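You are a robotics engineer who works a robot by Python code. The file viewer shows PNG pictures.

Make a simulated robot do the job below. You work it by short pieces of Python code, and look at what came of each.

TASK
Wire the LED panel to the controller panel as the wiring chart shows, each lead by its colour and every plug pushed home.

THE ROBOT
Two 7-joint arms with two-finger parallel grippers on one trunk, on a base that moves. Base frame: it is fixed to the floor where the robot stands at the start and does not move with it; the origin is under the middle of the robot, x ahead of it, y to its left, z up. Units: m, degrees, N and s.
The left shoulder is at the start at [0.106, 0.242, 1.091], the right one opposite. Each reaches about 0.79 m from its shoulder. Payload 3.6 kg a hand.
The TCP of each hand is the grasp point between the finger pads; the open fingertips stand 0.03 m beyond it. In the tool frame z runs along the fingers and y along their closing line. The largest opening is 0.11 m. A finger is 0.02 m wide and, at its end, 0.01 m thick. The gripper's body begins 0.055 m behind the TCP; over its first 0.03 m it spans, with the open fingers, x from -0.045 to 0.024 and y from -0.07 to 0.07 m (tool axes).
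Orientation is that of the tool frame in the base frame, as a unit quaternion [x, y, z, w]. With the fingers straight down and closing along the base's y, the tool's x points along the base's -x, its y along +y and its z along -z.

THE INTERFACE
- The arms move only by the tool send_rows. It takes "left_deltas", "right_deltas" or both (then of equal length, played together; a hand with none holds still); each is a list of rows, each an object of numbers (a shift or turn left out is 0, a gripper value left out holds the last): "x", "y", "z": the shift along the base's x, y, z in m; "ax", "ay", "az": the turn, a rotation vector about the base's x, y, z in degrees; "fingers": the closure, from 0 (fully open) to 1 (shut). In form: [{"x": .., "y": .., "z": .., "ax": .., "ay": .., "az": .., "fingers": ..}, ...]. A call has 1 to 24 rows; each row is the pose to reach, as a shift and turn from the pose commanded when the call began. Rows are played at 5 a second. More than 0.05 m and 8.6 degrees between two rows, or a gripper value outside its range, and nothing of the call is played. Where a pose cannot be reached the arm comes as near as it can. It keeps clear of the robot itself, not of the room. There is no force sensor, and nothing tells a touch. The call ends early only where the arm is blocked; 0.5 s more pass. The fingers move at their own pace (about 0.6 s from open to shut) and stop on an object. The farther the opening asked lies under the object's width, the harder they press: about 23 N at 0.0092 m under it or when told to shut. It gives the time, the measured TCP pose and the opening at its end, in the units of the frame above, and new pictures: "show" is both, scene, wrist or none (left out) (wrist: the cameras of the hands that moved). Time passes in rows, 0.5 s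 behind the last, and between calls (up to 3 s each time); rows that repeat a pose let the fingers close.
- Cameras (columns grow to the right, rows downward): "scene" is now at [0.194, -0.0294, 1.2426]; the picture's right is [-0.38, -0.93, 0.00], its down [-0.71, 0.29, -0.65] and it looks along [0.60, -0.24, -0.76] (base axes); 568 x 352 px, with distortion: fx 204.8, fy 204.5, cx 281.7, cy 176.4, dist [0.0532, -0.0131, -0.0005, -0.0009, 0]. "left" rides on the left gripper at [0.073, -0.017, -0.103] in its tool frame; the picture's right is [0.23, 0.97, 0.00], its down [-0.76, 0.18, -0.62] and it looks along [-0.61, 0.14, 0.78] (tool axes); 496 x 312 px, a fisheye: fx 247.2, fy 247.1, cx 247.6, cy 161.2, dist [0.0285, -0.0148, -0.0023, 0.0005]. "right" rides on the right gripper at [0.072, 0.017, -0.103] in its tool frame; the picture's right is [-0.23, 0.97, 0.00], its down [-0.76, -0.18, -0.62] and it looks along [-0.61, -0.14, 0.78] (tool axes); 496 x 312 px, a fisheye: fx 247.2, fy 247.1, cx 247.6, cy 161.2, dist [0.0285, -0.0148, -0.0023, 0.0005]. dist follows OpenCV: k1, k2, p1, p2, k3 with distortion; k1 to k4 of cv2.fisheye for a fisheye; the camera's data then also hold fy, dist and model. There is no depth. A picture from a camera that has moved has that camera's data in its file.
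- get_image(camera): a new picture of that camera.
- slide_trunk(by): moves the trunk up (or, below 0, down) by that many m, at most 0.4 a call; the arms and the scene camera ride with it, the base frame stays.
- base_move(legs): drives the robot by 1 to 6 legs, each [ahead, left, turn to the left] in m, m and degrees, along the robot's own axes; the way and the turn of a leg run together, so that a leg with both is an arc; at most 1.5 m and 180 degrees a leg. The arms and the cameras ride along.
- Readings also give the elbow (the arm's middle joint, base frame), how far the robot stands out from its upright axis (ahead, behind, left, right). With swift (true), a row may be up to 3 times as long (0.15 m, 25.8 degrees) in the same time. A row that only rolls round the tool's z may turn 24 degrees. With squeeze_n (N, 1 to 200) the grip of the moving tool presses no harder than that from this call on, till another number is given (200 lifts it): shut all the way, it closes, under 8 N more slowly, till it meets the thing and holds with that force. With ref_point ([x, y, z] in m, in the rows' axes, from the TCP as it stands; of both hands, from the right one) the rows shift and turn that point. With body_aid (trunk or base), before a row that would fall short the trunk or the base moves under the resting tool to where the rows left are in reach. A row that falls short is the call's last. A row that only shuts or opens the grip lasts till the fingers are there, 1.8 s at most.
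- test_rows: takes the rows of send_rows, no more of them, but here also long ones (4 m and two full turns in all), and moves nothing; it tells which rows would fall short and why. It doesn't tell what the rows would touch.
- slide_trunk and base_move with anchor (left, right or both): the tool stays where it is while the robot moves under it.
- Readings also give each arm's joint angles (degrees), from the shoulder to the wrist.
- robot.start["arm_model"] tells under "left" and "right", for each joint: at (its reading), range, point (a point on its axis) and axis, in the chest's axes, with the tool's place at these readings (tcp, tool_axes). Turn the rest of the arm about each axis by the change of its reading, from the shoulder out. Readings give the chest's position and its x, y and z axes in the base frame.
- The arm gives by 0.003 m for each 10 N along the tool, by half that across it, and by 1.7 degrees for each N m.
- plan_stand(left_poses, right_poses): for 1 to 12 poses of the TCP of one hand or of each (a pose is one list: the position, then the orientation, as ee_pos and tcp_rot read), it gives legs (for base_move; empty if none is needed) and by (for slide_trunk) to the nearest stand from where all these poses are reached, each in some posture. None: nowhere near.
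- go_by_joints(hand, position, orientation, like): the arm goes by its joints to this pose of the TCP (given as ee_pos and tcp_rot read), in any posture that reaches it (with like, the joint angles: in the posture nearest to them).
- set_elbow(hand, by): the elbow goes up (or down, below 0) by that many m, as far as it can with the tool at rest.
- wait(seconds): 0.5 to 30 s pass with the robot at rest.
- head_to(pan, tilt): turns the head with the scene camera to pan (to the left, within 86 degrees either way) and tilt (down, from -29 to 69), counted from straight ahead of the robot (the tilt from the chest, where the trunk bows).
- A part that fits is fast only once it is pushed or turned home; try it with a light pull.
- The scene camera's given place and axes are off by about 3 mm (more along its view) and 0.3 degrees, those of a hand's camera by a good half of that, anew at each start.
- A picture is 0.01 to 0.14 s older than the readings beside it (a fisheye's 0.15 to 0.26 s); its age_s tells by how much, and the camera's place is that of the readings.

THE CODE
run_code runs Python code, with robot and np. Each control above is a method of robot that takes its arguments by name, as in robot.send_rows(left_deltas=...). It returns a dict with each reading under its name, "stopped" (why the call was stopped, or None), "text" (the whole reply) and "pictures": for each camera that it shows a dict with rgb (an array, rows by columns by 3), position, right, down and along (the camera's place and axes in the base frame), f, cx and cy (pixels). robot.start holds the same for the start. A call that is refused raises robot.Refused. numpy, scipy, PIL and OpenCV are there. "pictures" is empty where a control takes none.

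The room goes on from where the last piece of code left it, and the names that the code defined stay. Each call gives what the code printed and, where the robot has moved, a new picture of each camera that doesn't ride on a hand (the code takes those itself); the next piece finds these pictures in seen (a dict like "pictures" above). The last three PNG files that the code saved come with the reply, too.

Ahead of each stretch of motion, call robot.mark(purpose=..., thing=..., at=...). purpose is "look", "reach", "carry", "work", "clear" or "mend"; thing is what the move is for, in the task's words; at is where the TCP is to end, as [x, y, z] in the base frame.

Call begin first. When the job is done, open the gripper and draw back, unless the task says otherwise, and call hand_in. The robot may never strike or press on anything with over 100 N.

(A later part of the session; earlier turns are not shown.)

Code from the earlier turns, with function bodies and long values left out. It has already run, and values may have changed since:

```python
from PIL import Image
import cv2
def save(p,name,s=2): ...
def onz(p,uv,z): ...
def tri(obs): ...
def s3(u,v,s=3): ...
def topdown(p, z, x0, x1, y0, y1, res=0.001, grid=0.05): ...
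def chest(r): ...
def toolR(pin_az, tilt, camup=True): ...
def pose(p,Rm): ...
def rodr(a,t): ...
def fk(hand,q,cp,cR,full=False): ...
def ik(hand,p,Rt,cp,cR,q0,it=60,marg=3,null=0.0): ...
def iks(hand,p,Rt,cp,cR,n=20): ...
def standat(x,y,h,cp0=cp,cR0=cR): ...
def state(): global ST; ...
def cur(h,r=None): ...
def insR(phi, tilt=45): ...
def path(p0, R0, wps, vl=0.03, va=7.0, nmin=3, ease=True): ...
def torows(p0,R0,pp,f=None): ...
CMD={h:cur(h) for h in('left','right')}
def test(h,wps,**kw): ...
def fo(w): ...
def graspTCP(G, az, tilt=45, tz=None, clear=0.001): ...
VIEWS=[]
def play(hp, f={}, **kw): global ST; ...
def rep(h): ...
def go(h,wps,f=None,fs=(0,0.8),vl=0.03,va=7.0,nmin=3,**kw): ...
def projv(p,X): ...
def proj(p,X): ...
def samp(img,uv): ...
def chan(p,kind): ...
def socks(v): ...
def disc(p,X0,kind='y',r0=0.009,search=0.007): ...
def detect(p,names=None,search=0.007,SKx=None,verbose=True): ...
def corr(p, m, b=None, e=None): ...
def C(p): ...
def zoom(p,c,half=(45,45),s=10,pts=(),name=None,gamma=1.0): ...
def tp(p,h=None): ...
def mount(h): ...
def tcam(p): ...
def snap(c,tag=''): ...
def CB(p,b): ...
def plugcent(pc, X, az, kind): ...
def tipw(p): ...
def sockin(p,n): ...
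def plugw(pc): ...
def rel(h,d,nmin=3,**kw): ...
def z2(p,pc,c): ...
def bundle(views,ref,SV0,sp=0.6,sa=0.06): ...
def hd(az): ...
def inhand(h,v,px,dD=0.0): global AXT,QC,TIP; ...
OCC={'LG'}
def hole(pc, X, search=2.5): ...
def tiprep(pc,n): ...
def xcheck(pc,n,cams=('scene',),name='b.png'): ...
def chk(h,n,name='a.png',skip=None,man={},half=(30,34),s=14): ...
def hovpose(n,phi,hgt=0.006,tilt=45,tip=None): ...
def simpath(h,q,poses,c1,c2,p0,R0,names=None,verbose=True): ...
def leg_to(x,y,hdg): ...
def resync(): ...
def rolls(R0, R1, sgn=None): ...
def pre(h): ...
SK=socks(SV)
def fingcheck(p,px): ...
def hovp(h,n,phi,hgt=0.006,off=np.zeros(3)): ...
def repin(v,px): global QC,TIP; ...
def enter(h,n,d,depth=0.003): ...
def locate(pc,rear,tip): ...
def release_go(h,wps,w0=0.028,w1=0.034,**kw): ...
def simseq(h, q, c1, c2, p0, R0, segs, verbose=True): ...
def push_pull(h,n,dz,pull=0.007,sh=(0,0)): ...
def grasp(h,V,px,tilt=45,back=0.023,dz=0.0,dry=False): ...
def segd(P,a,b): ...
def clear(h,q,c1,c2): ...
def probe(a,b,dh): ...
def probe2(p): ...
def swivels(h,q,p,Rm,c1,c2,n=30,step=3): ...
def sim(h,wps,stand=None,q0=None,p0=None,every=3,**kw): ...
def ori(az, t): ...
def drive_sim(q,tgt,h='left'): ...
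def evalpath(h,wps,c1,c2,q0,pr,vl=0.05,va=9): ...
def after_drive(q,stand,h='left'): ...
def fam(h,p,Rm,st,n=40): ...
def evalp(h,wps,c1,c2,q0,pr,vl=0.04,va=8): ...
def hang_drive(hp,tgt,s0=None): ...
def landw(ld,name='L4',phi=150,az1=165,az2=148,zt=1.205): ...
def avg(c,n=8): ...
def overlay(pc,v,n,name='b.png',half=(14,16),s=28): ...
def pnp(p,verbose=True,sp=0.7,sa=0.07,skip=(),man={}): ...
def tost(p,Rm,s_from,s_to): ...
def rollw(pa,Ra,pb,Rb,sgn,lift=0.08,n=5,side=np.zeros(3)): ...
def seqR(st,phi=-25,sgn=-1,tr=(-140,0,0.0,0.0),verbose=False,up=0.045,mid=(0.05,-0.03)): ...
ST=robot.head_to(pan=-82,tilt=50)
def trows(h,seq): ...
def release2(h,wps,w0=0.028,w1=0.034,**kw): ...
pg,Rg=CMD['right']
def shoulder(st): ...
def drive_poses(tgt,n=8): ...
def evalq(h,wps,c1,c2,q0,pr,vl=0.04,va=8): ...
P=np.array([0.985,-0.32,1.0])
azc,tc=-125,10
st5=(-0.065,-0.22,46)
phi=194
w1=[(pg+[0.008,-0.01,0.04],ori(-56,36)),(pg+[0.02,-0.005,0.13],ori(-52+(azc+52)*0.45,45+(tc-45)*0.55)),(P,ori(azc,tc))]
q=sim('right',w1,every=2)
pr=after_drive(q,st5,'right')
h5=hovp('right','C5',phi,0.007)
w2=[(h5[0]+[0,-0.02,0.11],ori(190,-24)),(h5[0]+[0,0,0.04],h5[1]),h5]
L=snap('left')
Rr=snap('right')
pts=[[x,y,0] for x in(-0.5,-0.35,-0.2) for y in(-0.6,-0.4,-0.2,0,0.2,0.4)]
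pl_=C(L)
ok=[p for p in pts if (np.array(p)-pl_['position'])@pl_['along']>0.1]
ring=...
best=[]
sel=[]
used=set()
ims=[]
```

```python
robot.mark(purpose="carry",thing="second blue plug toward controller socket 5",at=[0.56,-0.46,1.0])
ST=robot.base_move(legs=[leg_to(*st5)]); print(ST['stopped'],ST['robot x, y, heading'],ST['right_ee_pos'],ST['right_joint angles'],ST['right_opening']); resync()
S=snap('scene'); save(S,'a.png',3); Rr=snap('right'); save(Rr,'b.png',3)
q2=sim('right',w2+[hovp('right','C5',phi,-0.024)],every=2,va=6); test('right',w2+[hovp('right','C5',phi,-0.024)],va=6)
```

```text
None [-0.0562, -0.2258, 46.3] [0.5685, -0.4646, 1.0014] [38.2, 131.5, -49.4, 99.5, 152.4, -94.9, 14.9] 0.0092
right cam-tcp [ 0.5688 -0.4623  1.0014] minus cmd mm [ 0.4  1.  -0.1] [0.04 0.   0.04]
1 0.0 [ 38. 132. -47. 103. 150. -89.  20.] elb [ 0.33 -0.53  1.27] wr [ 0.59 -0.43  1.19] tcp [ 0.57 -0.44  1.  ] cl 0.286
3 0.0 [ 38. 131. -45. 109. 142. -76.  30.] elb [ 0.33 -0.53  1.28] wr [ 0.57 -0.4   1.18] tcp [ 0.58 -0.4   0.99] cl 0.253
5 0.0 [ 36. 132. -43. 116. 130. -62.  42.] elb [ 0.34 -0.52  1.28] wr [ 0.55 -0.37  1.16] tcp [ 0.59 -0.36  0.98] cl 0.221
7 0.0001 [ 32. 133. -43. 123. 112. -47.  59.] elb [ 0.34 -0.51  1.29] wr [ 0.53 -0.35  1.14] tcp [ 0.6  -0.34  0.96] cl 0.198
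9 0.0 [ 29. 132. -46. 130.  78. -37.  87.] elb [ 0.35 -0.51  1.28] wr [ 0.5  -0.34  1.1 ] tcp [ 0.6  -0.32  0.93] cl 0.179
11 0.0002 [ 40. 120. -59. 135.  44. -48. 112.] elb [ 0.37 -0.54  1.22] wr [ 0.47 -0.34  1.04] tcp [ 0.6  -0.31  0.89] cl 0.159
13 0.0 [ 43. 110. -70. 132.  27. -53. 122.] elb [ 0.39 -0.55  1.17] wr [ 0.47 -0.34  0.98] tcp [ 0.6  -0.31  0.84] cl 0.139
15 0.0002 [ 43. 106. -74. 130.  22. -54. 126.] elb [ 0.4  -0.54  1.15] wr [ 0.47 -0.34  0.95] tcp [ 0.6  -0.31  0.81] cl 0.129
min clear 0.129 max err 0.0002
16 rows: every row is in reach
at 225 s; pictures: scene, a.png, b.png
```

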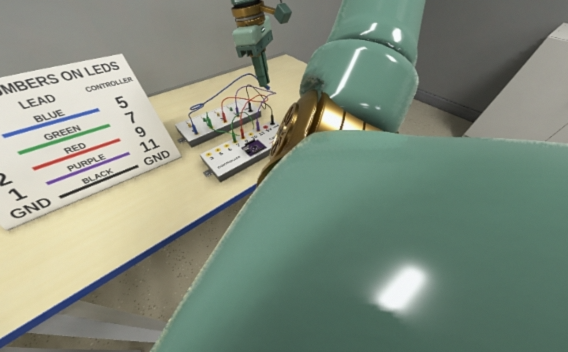

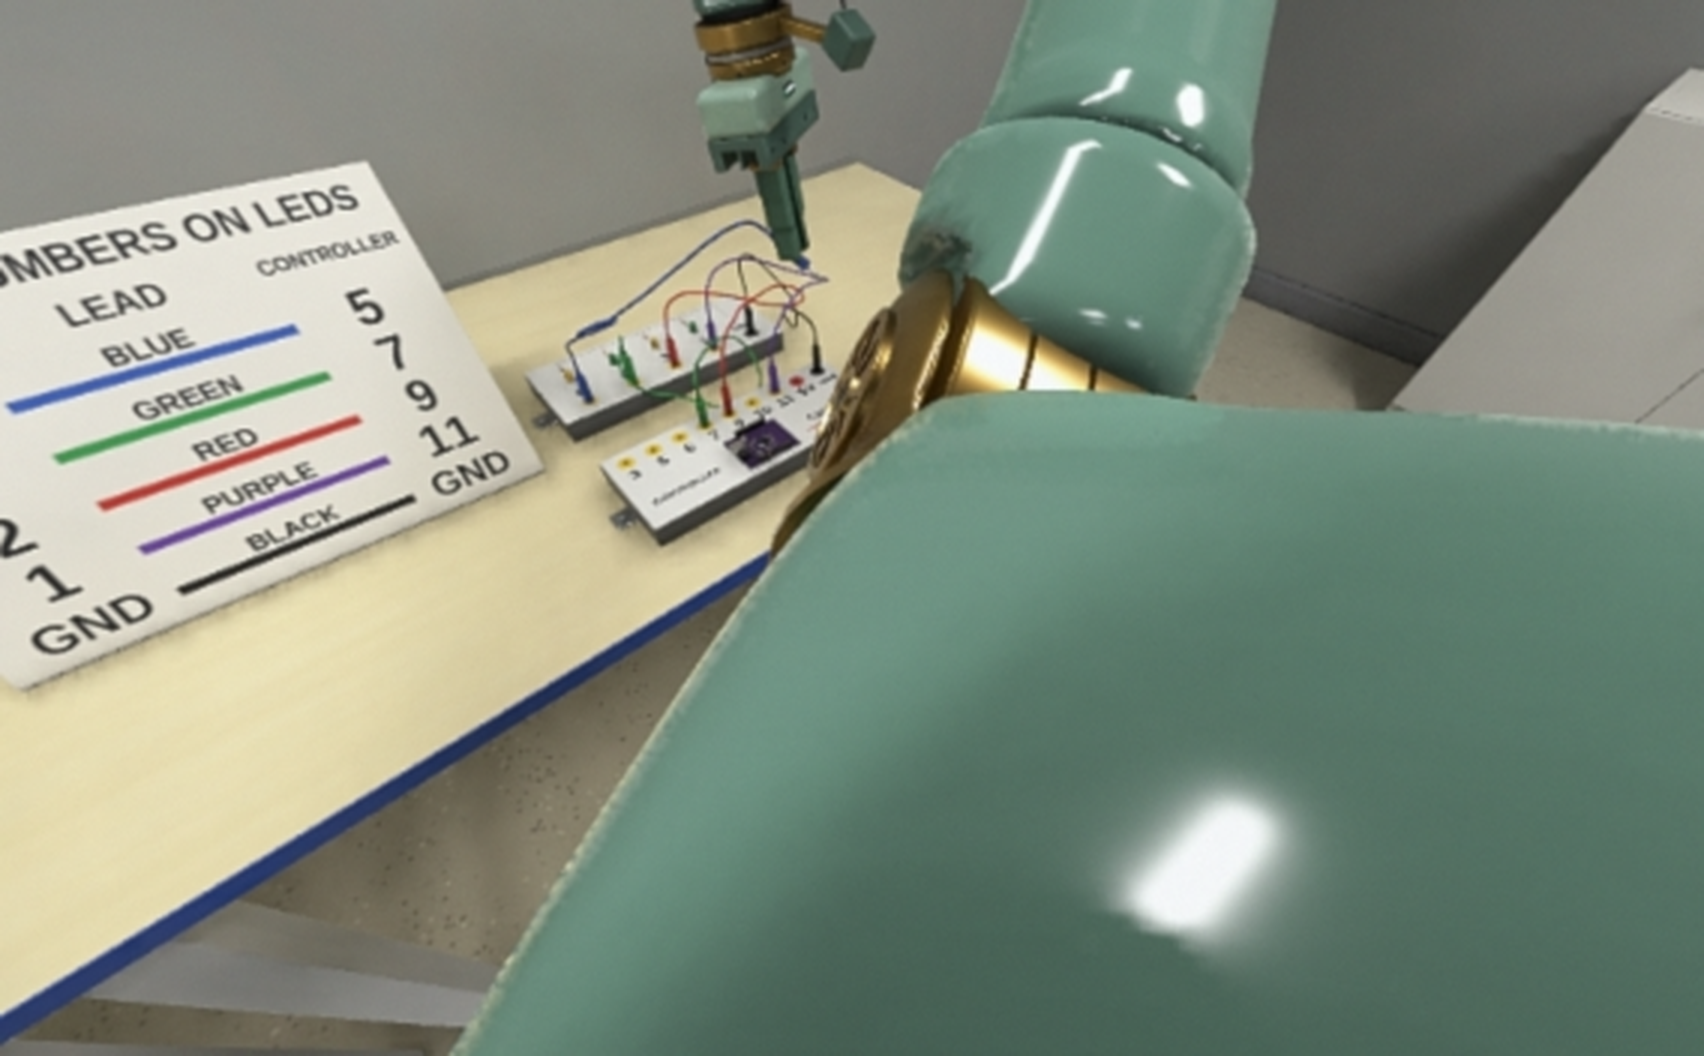

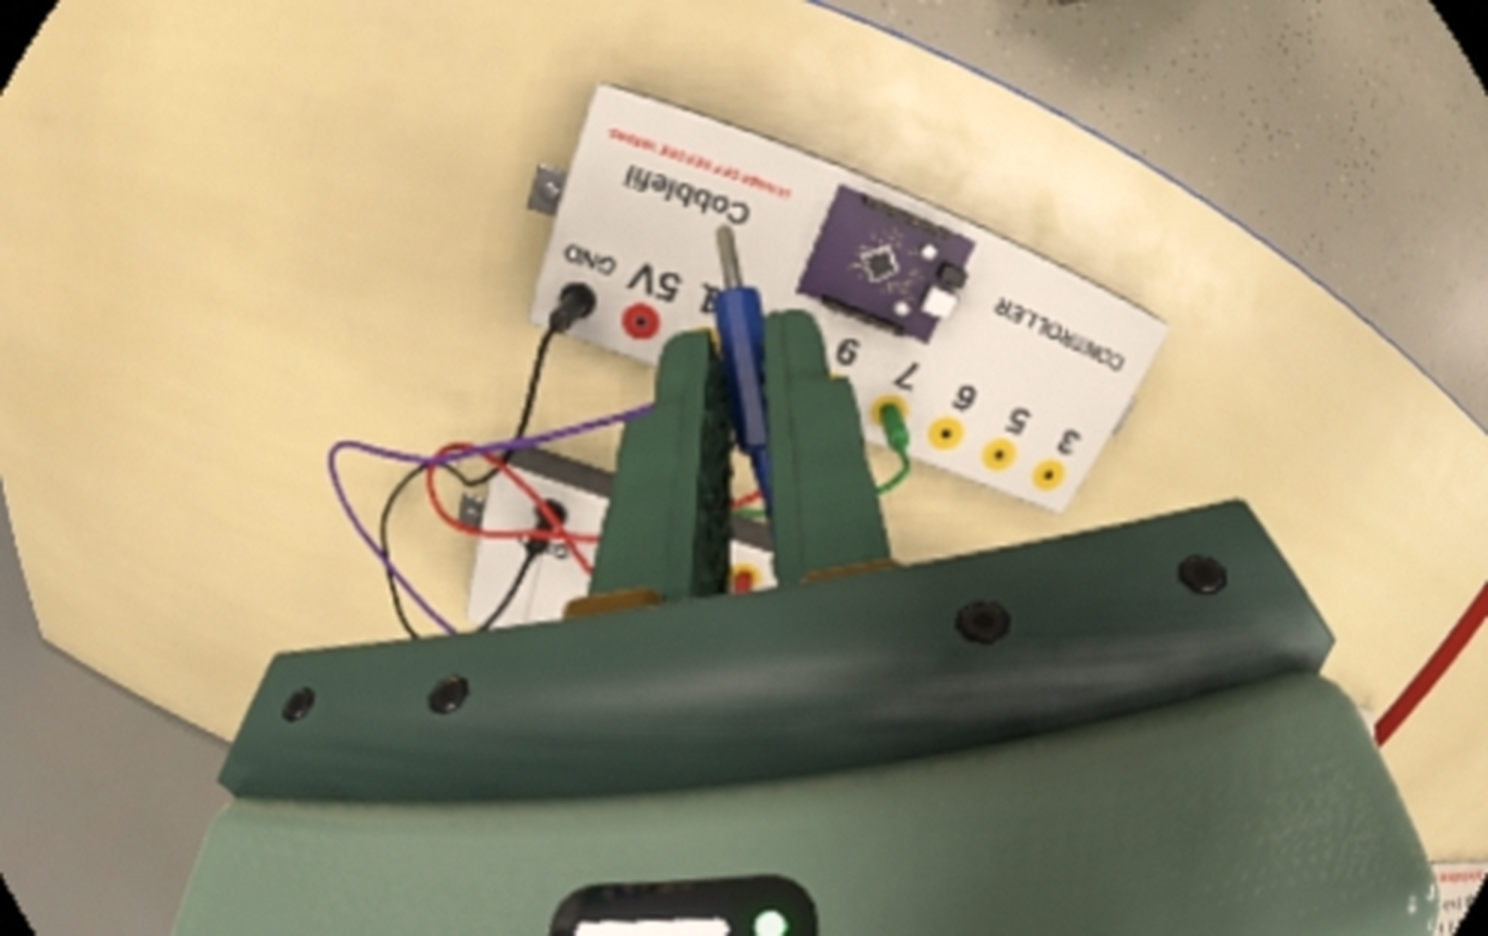

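```python
h5=hovp('right','C5',phi,0.008)
w2=[(h5[0]+[0,-0.02,0.11],ori(190,-24)),(h5[0]+[0,0,0.045],h5[1]),h5]
robot.mark(purpose="carry",thing="second blue plug to controller socket 5",at=[float(x) for x in h5[0]])
go('right',w2,vl=0.02,va=5.5)
v,pc,d=chk('right','C5',skip=()); save(v,'b.png',3); S=snap('scene'); zoom(S,(230,125),(70,60),10,(),'c.png',0.9)
```

```text
right t 228.8 pos [ 0.596  -0.3141  0.844 ] err mm [ 0.4 -1.6  0.2] rot err [ 0.02 -0.12 -0.2 ] open 0.0091 q [46.2, 110.8, -72.5, 132.6, 28.2, -52.7, 120.4] elbow [0.3847, -0.5521, 1.1674] chest [0.0063, -0.1622, 1.0976]
right cam-tcp [ 0.5952 -0.3134  0.8445] minus cmd mm [-0.3 -0.8  0.8] [-0.01 -0.11 -0.01]
pnp [ 0.71 -0.37 -0.89  0.12  0.02 -0.04] sd [0.16 0.21 0.2 ] C3(0.0,0.1) C5(0.3,0.1) C6(-0.1,0.3) C10(0.0,0.1) C5V(-0.0,0.0) C3h(-0.1,-0.3) C5h(-0.2,-0.3) C6h(-0.0,-0.3) C10h(0.1,-0.4) C5Vh(0.0,-0.5)
tip-sock [ 0.44 -1.15  7.92] depth 0.28 lat -1.2 axis [-0.002  0.023 -1.   ]
at 229 s; pictures: scene, a.png, b.png, c.png
```

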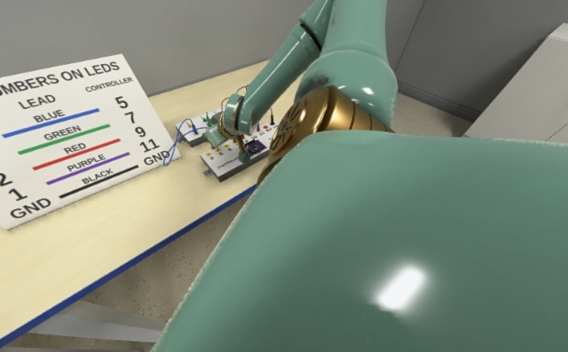

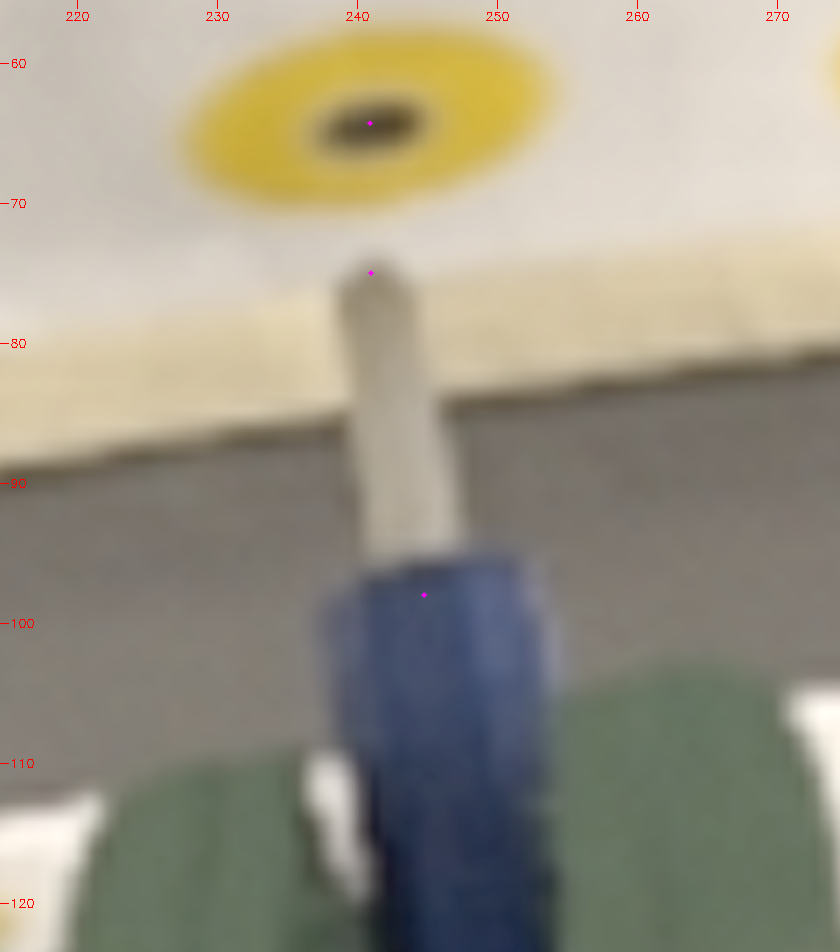

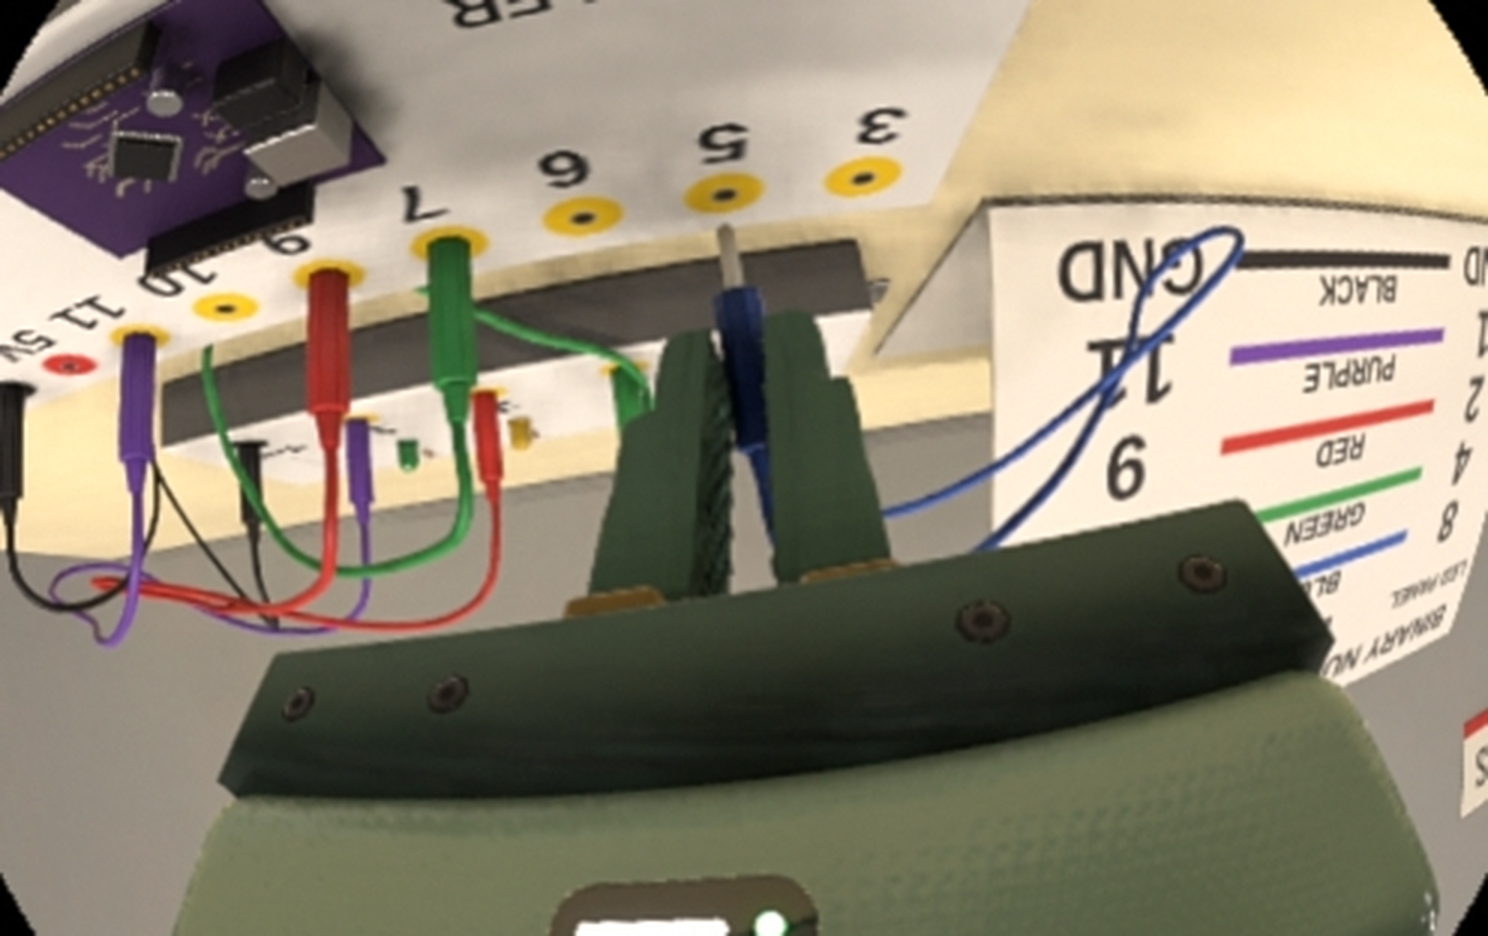

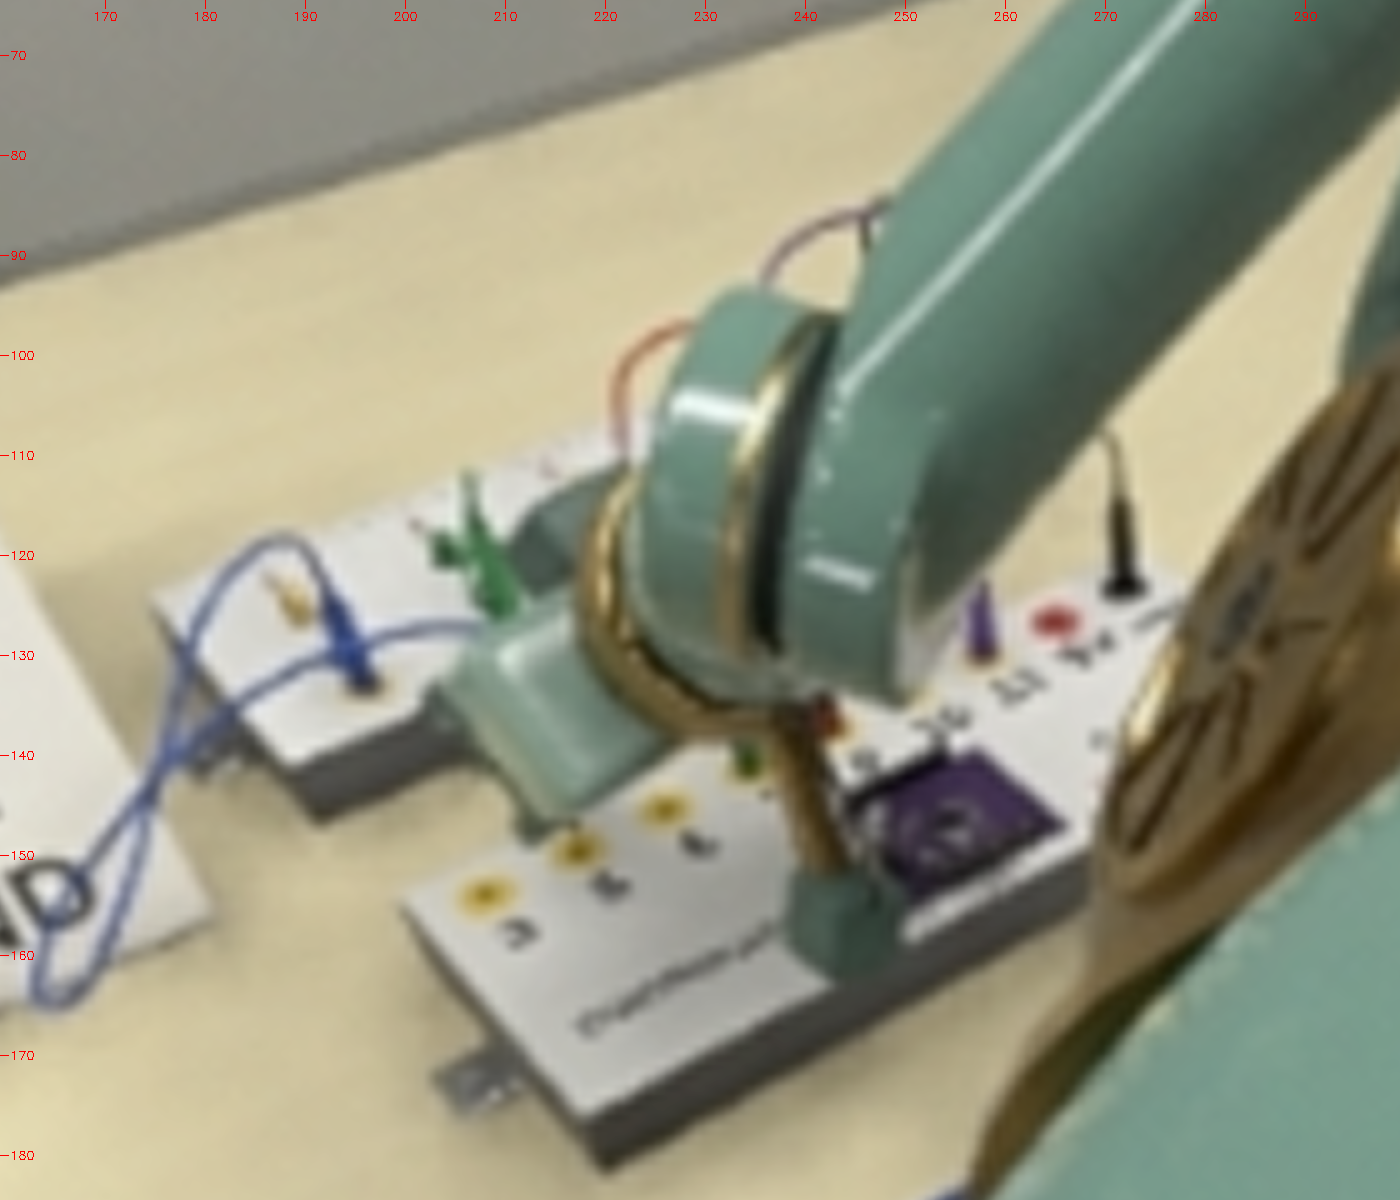

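```python
repin(v,[(241.05,74.7),(244.9,97.8),(252.0,149.3)]); d=tiprep(pc,'C5')
v,pc,d=enter('right','C5',d,0.004)
```

```text
tip-sock [ 0.34 -1.1   7.75] depth 0.19 lat -1.13 axis [-0.004  0.024 -1.   ]
right t 230.1 pos [ 0.5959 -0.3126  0.8333] err mm [ 0.7 -1.2  1.3] rot err [ 0.08 -0.11 -0.05] open 0.0091 q [46.1, 108.9, -73.9, 131.6, 26.0, -53.4, 122.0] elbow [0.3903, -0.5479, 1.1597] chest [0.0063, -0.1621, 1.0976]
right cam-tcp [ 0.5955 -0.3115  0.8334] minus cmd mm [ 0.3 -0.   1.4] [ 0.11 -0.05 -0.03]
pnp [ 0.41 -1.18 -0.5   0.05  0.01 -0.04] sd [0.15 0.19 0.2 ] C3(-0.0,0.1) C6(-0.0,0.3) C10(0.0,0.1) C5V(-0.0,0.1) C3h(0.0,-0.4) C6h(-0.1,-0.4) C10h(0.1,-0.3) C5Vh(0.0,-0.5)
tip-sock [ 0.28  0.01 -2.99] depth 0.27 lat -0.02 axis [-0.005  0.024 -1.   ]
at 230 s; pictures: scene, a.png
```

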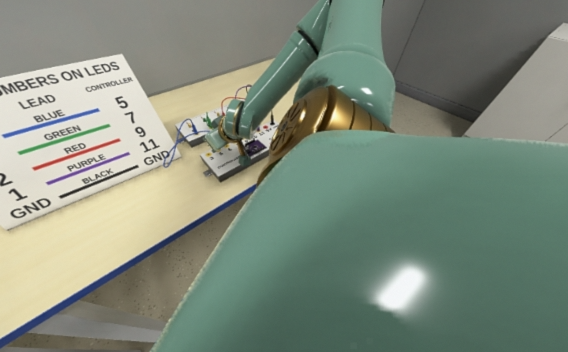

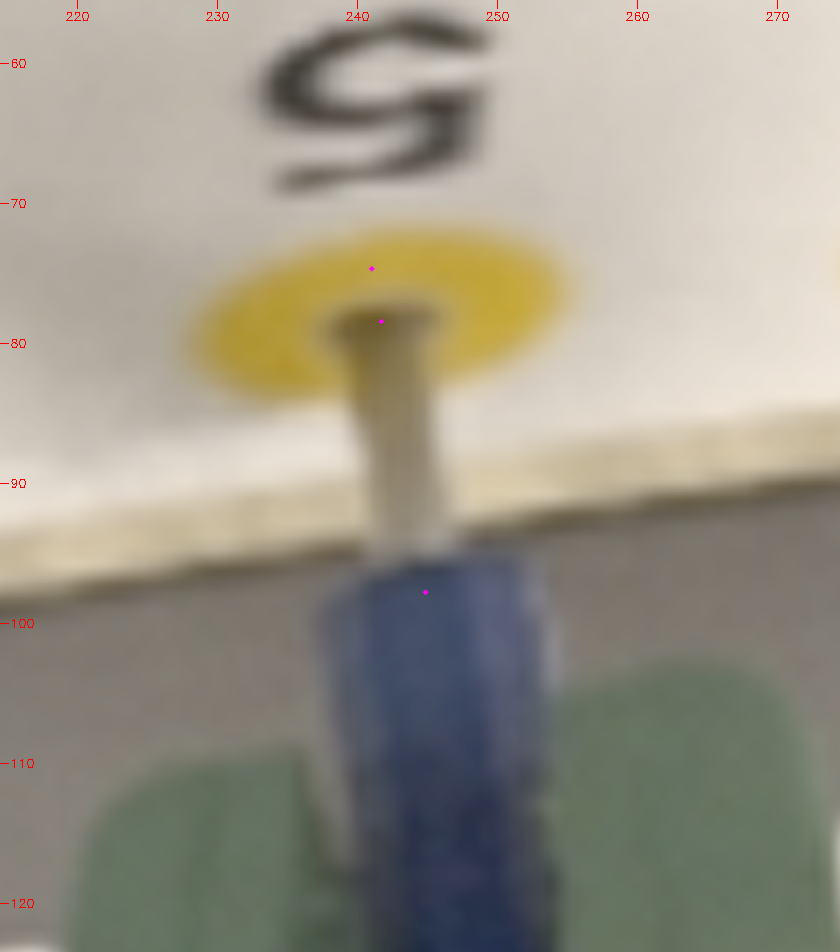

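```python
vb=push_pull('right','C5',0.0187,pull=0.0072)
save(vb,'b.png',3)
```

```text
right t 231.5 pos [ 0.5935 -0.3116  0.8189] err mm [-1.7 -0.2  5.6] rot err [ 0.19 -0.87  0.21] open 0.0091 q [46.0, 106.6, -76.3, 130.3, 21.9, -54.5, 125.1] elbow [0.3964, -0.5444, 1.1456] chest [0.0036, -0.1618, 1.0967]
right cam-tcp [ 0.5948 -0.312   0.8192] minus cmd mm [-0.4 -0.6  5.8] [ 0.25 -0.78  0.1 ]
pnp [ 0.11 -0.81 -0.66  0.05  0.02 -0.02] sd [0.16 0.18 0.2 ] C3(0.0,0.1) C6(-0.1,0.4) C5V(-0.0,0.1) C3h(0.0,-0.4) C6h(-0.0,-0.3) C10h(0.2,-0.4) C5Vh(-0.1,-0.3)
tip-sock [ -0.03   0.04 -17.13] depth -0.03 lat 0.04 axis [ 0.008  0.027 -1.   ]
right t 232.3 pos [ 0.5954 -0.3119  0.8182] err mm [ 0.2 -0.5 -2.3] rot err [ 0.25 -0.09  0.14] open 0.0091 q [45.9, 107.0, -75.6, 130.4, 23.4, -53.8, 123.8] elbow [0.3951, -0.5451, 1.1487] chest [0.0052, -0.1619, 1.0942]
right cam-tcp [ 0.5964 -0.3117  0.8188] minus cmd mm [ 1.1 -0.2 -1.8] [0.1  0.03 0.03]
pnp [-0.63 -0.97 -0.02  0.1   0.01 -0.06] sd [0.15 0.21 0.19] C3(0.0,0.1) C6(-0.1,0.4) C10(0.1,0.1) C5V(-0.0,0.0) C3h(0.1,-0.4) C6h(0.0,-0.4) C10h(0.1,-0.4) C5Vh(-0.2,-0.4)
tip-sock [  0.03   0.06 -17.2 ] depth 0.03 lat 0.06 axis [-0.006  0.025 -1.   ]
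rise in the pull, mm -0.55
at 232 s; pictures: scene, a.png, b.png
```

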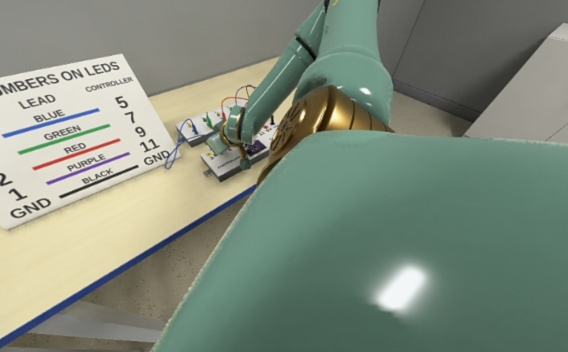

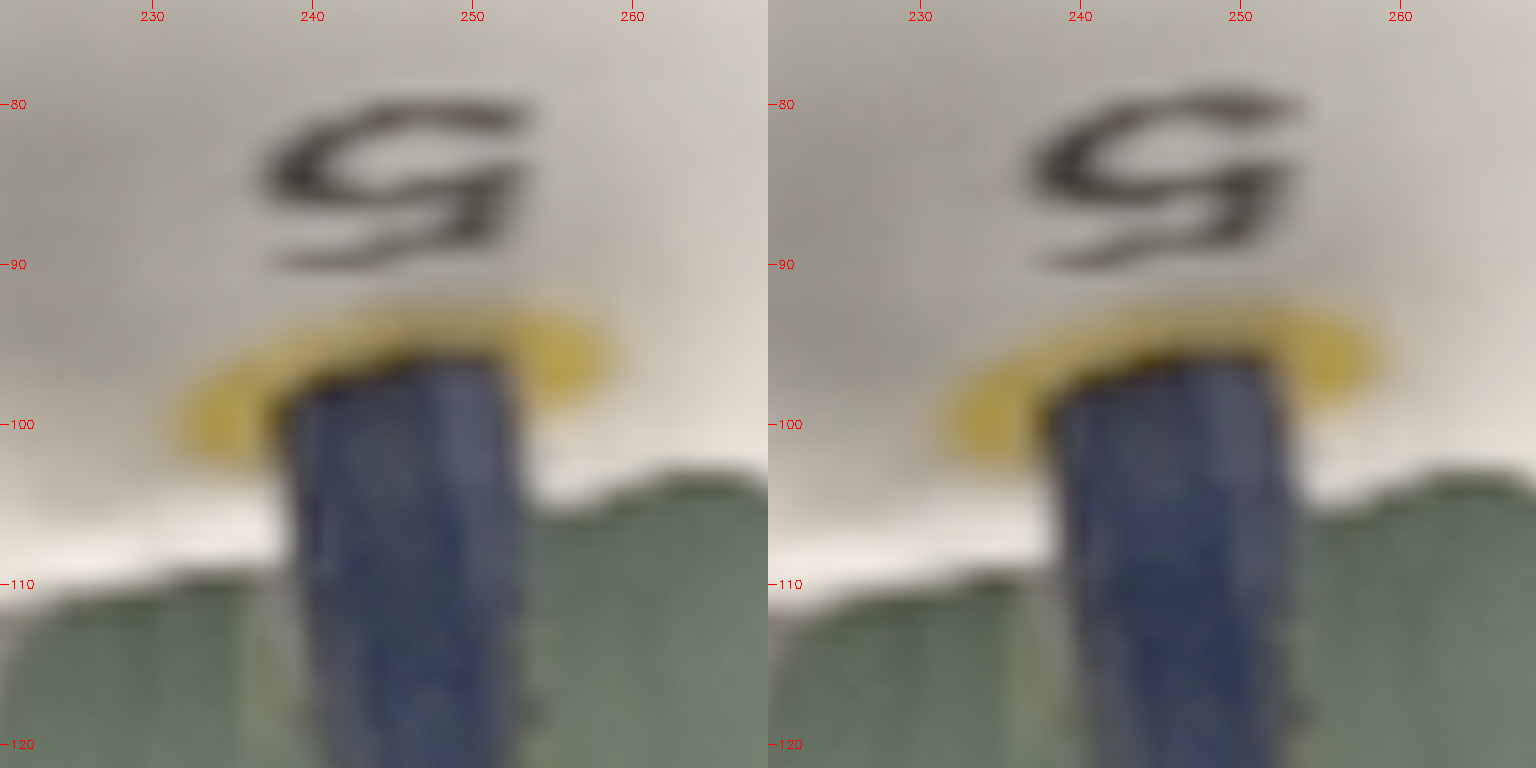

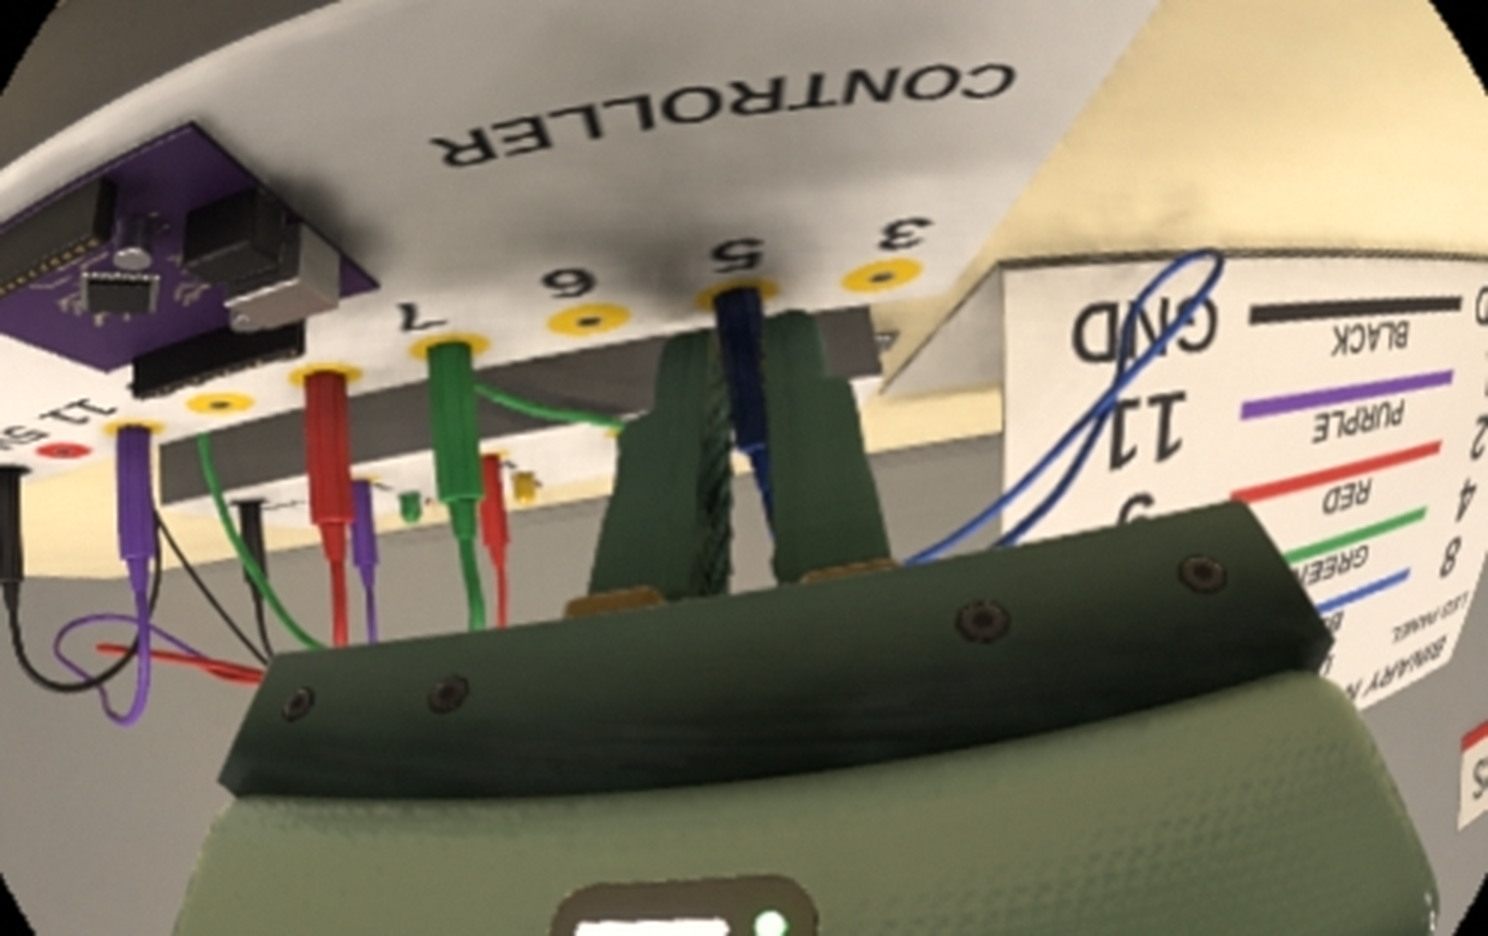

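```python
OCC.add('C5'); p0,R0=CMD['right']
wE=[(p0-R0[:,2]*0.03+[0,0,0.008],R0),(np.array([0.565,-0.335,0.93]),ori(196,-30)),(np.array([0.51,-0.41,1.03]),ori(200,-10))]
sim('right',wE,every=2,vl=0.025,va=5); r=test('right',wE,vl=0.025,va=5)
if 'every row' in r['text']:
    robot.mark(purpose="clear",thing="blue plug in controller socket 5",at=[0.51,-0.41,1.03])
    release2('right',wE,w0=0.03,w1=0.05,vl=0.025,va=5)
    S=avg('scene',5); zoom(S,(225,125),(75,55),10,(),'a.png',0.9); Rr=avg('right',5); save(Rr,'b.png',3)
```

```text
1 0.0 [ 46. 112. -74. 136.  26. -55. 123.] elb [ 0.38 -0.55  1.17] wr [ 0.45 -0.35  0.97] tcp [ 0.58 -0.31  0.84] cl 0.152
3 0.0001 [ 42. 122. -64. 138.  44. -45. 109.] elb [ 0.36 -0.55  1.22] wr [ 0.45 -0.35  1.03] tcp [ 0.57 -0.32  0.88] cl 0.178
5 0.0 [ 29. 138. -52. 135.  69. -27.  87.] elb [ 0.33 -0.5   1.3 ] wr [ 0.47 -0.36  1.09] tcp [ 0.57 -0.33  0.93] cl 0.205
7 0.0 [ 31. 146. -51. 132. 114. -28.  45.] elb [ 0.3  -0.49  1.33] wr [ 0.48 -0.37  1.14] tcp [ 0.55 -0.35  0.97] cl 0.237
9 0.0 [ 43. 146. -52. 129. 133. -50.  35.] elb [ 0.26 -0.52  1.31] wr [ 0.48 -0.39  1.18] tcp [ 0.54 -0.38  1.  ] cl 0.278
11 0.0 [ 53. 146. -52. 125. 142. -70.  34.] elb [ 0.24 -0.55  1.29] wr [ 0.48 -0.42  1.21] tcp [ 0.51 -0.4   1.03] cl 0.319
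12 0.0002 [ 54. 146. -52. 125. 144. -74.  35.] elb [ 0.23 -0.55  1.29] wr [ 0.48 -0.42  1.22] tcp [ 0.51 -0.41  1.03] cl 0.327
min clear 0.138 max err 0.0003
13 rows: every row is in reach
right t 235.9 pos [ 0.5115 -0.4126  1.0307] err mm [ 1.5 -2.6  0.7] rot err [ 0.09 -0.13  0.37] open 0.0501 q [55.5, 145.7, -52.4, 124.7, 143.3, -74.3, 34.6] elbow [0.2327, -0.5592, 1.2884] chest [0.0047, -0.162, 1.0939]
at 236 s; pictures: scene, a.png, b.png
```

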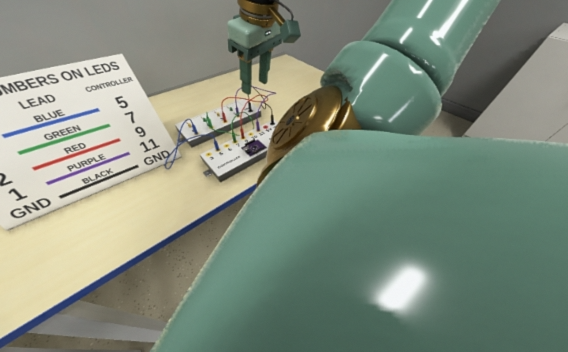

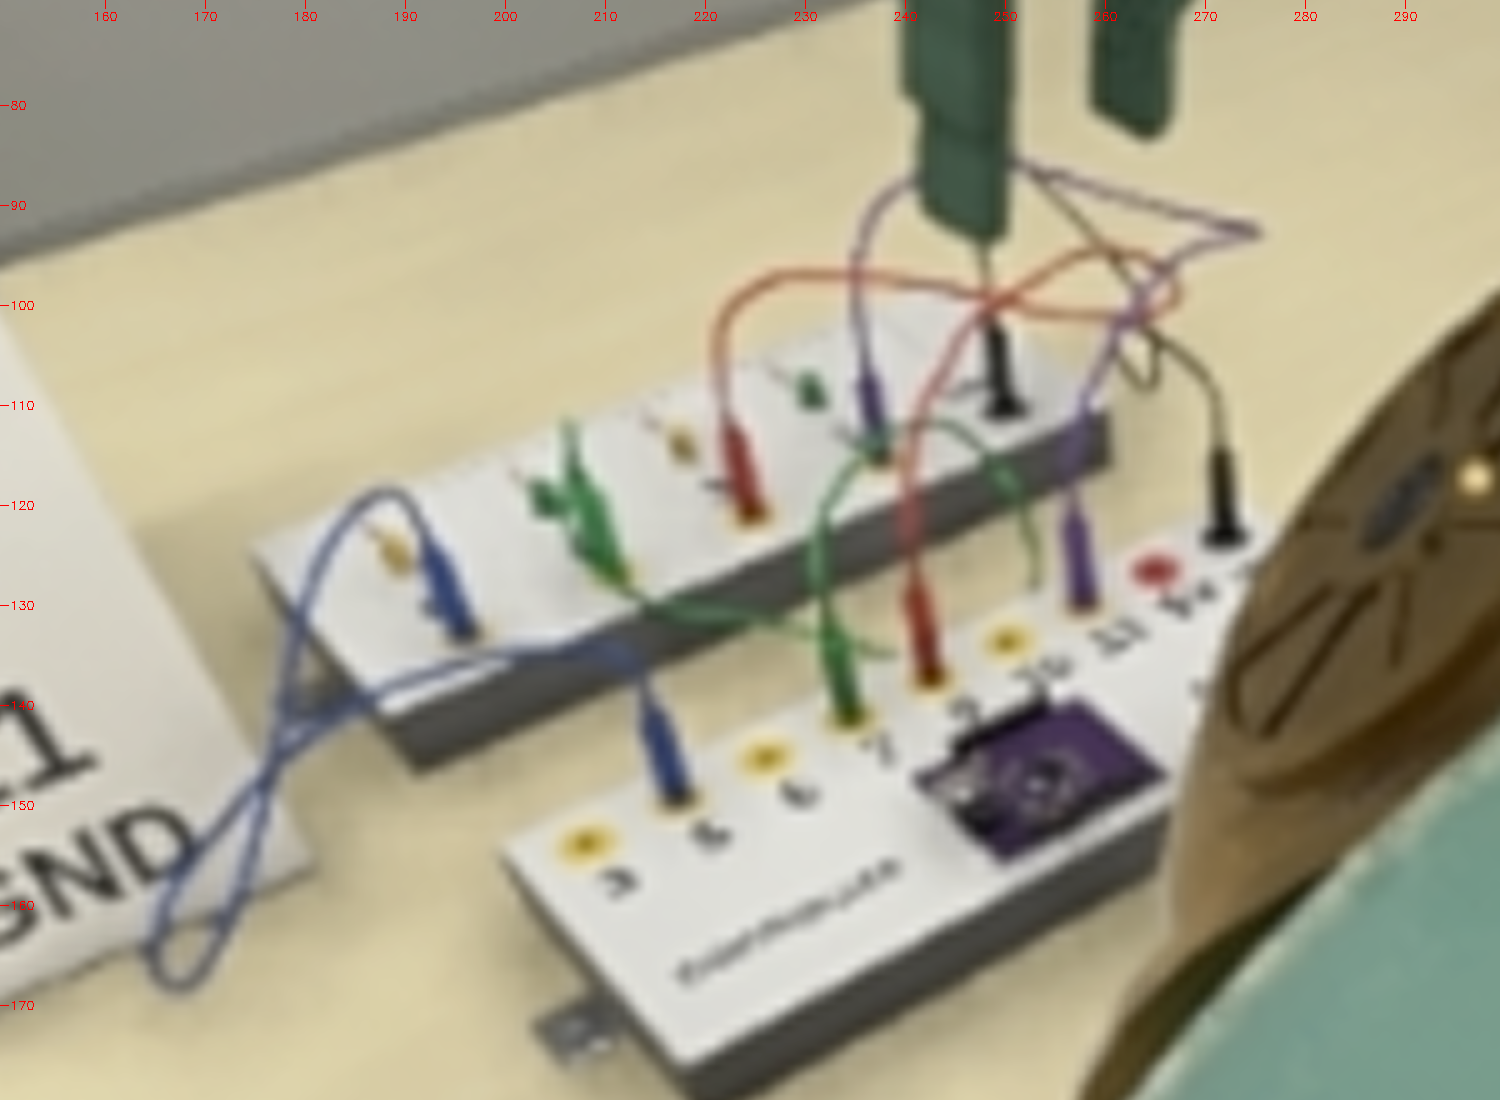

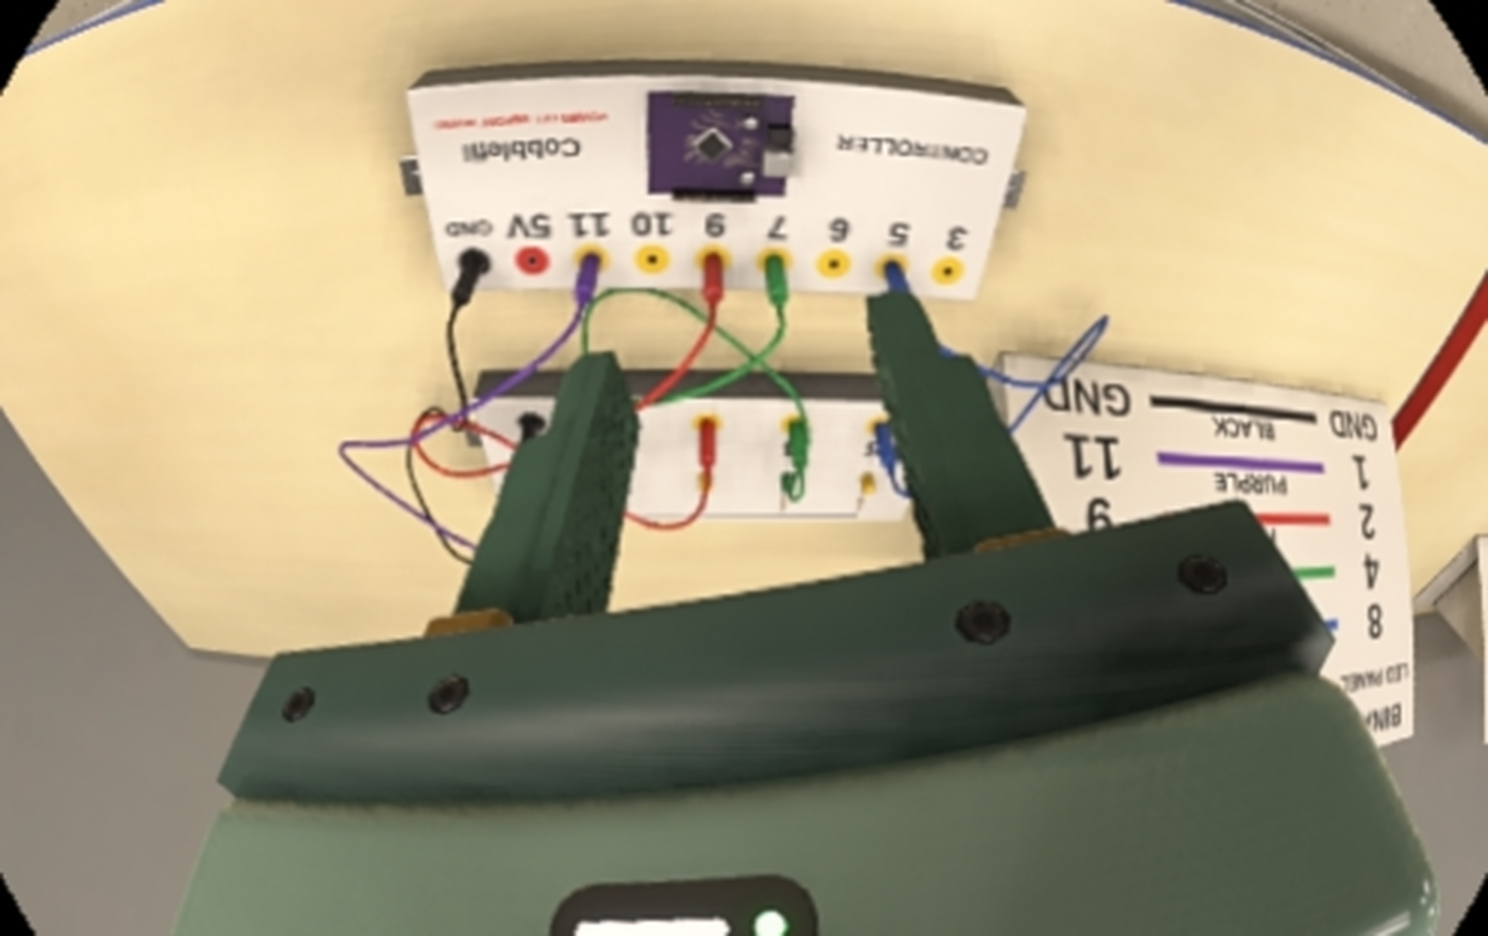

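```python
def seat(v,names,s=14,half=(11,19)):
    pc=pnp(v,verbose=True); an=np.linspace(0,2*np.pi,24); ring=np.c_[np.cos(an),np.sin(an),0*an]*0.005; out=[]
    for n in names:
        c=proj(pc,SK[n]+[0,0,0.017]); im=zoom(v,c,half,s,(),None,0.7); u0=int(round(c[0]-half[0]));v0=int(round(c[1]-half[1]))
        for z in(0.0,0.034):
            for uv in (projv(pc,SK[n]+[0,0,z]+ring)-[u0-.5,v0-.5])*s: cv2.circle(im,tuple(int(k) for k in uv.round()),1,(0,255,255),-1)
        cv2.putText(im,n,(im.shape[1]-60,im.shape[0]-10),0,0.8,(255,0,255),2); out.append(im)
    return np.hstack(out)
a=seat(Rr,['CG','C11','C9','C7','C5']); b=seat(Rr,['LG','L1','L2','L4','L8']); Image.fromarray(np.vstack([a,b])).save('a.png')
v212=[x for x in VIEWS if x['cam']=='right' and abs(x['st']['t']-212.4)<0.05][0]
v229=[x for x in VIEWS if x['cam']=='right' and abs(x['st']['t']-228.8)<0.05][0]
c=seat(v229,['C11','C9','C7','LG','L1','L2'],s=8,half=(16,36)); Image.fromarray(c).save('b.png')
Image.fromarray(np.vstack([seat(S,['CG','C11','C9','C7','C5'],s=20,half=(8,11)),seat(S,['LG','L1','L2','L4','L8'],s=20,half=(8,11))])).save('c.png')
print(proj(C(S),np.array([0.8377,-0.2005,1.0143])),s3(367,161),proj(C(S),np.array([0.689,-0.203,0.752])),s3(545,469))
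```

```text
pnp [ 0.17  0.6   0.13  0.11 -0.01 -0.07] sd [0.39 0.57 0.37] C3(0.0,0.1) C6(0.0,0.1) C10(0.0,-0.1) C5V(0.0,-0.1) C3h(-0.1,0.0) C6h(-0.0,0.0) C10h(-0.0,-0.0) C5Vh(0.0,-0.0)
pnp [ 0.17  0.6   0.13  0.11 -0.01 -0.07] sd [0.39 0.57 0.37] C3(0.0,0.1) C6(0.0,0.1) C10(0.0,-0.1) C5V(0.0,-0.1) C3h(-0.1,0.0) C6h(-0.0,0.0) C10h(-0.0,-0.0) C5Vh(0.0,-0.0)
pnp [ 0.72 -0.41 -0.89  0.12  0.02 -0.04] sd [0.17 0.21 0.2 ] C3(0.0,0.1) C6(-0.1,0.3) C10(0.1,0.1) C5V(-0.1,0.0) C3h(-0.1,-0.3) C6h(0.0,-0.3) C10h(0.1,-0.4) C5Vh(-0.0,-0.5)
pnp [ 0.19  0.12  0.01  0.01 -0.02  0.02] sd [0.63 0.57 0.6 ] C3(0.0,-0.0) C5V(-0.0,0.0)
pnp [ 0.19  0.12  0.01  0.01 -0.02  0.02] sd [0.63 0.57 0.6 ] C3(0.0,-0.0) C5V(-0.0,0.0)
[121.5714  53.1111] (122.0, 53.333333333333336) [180.6626 156.5836] (181.33333333333334, 156.0)
at 236 s; pictures: a.png, b.png, c.png
```

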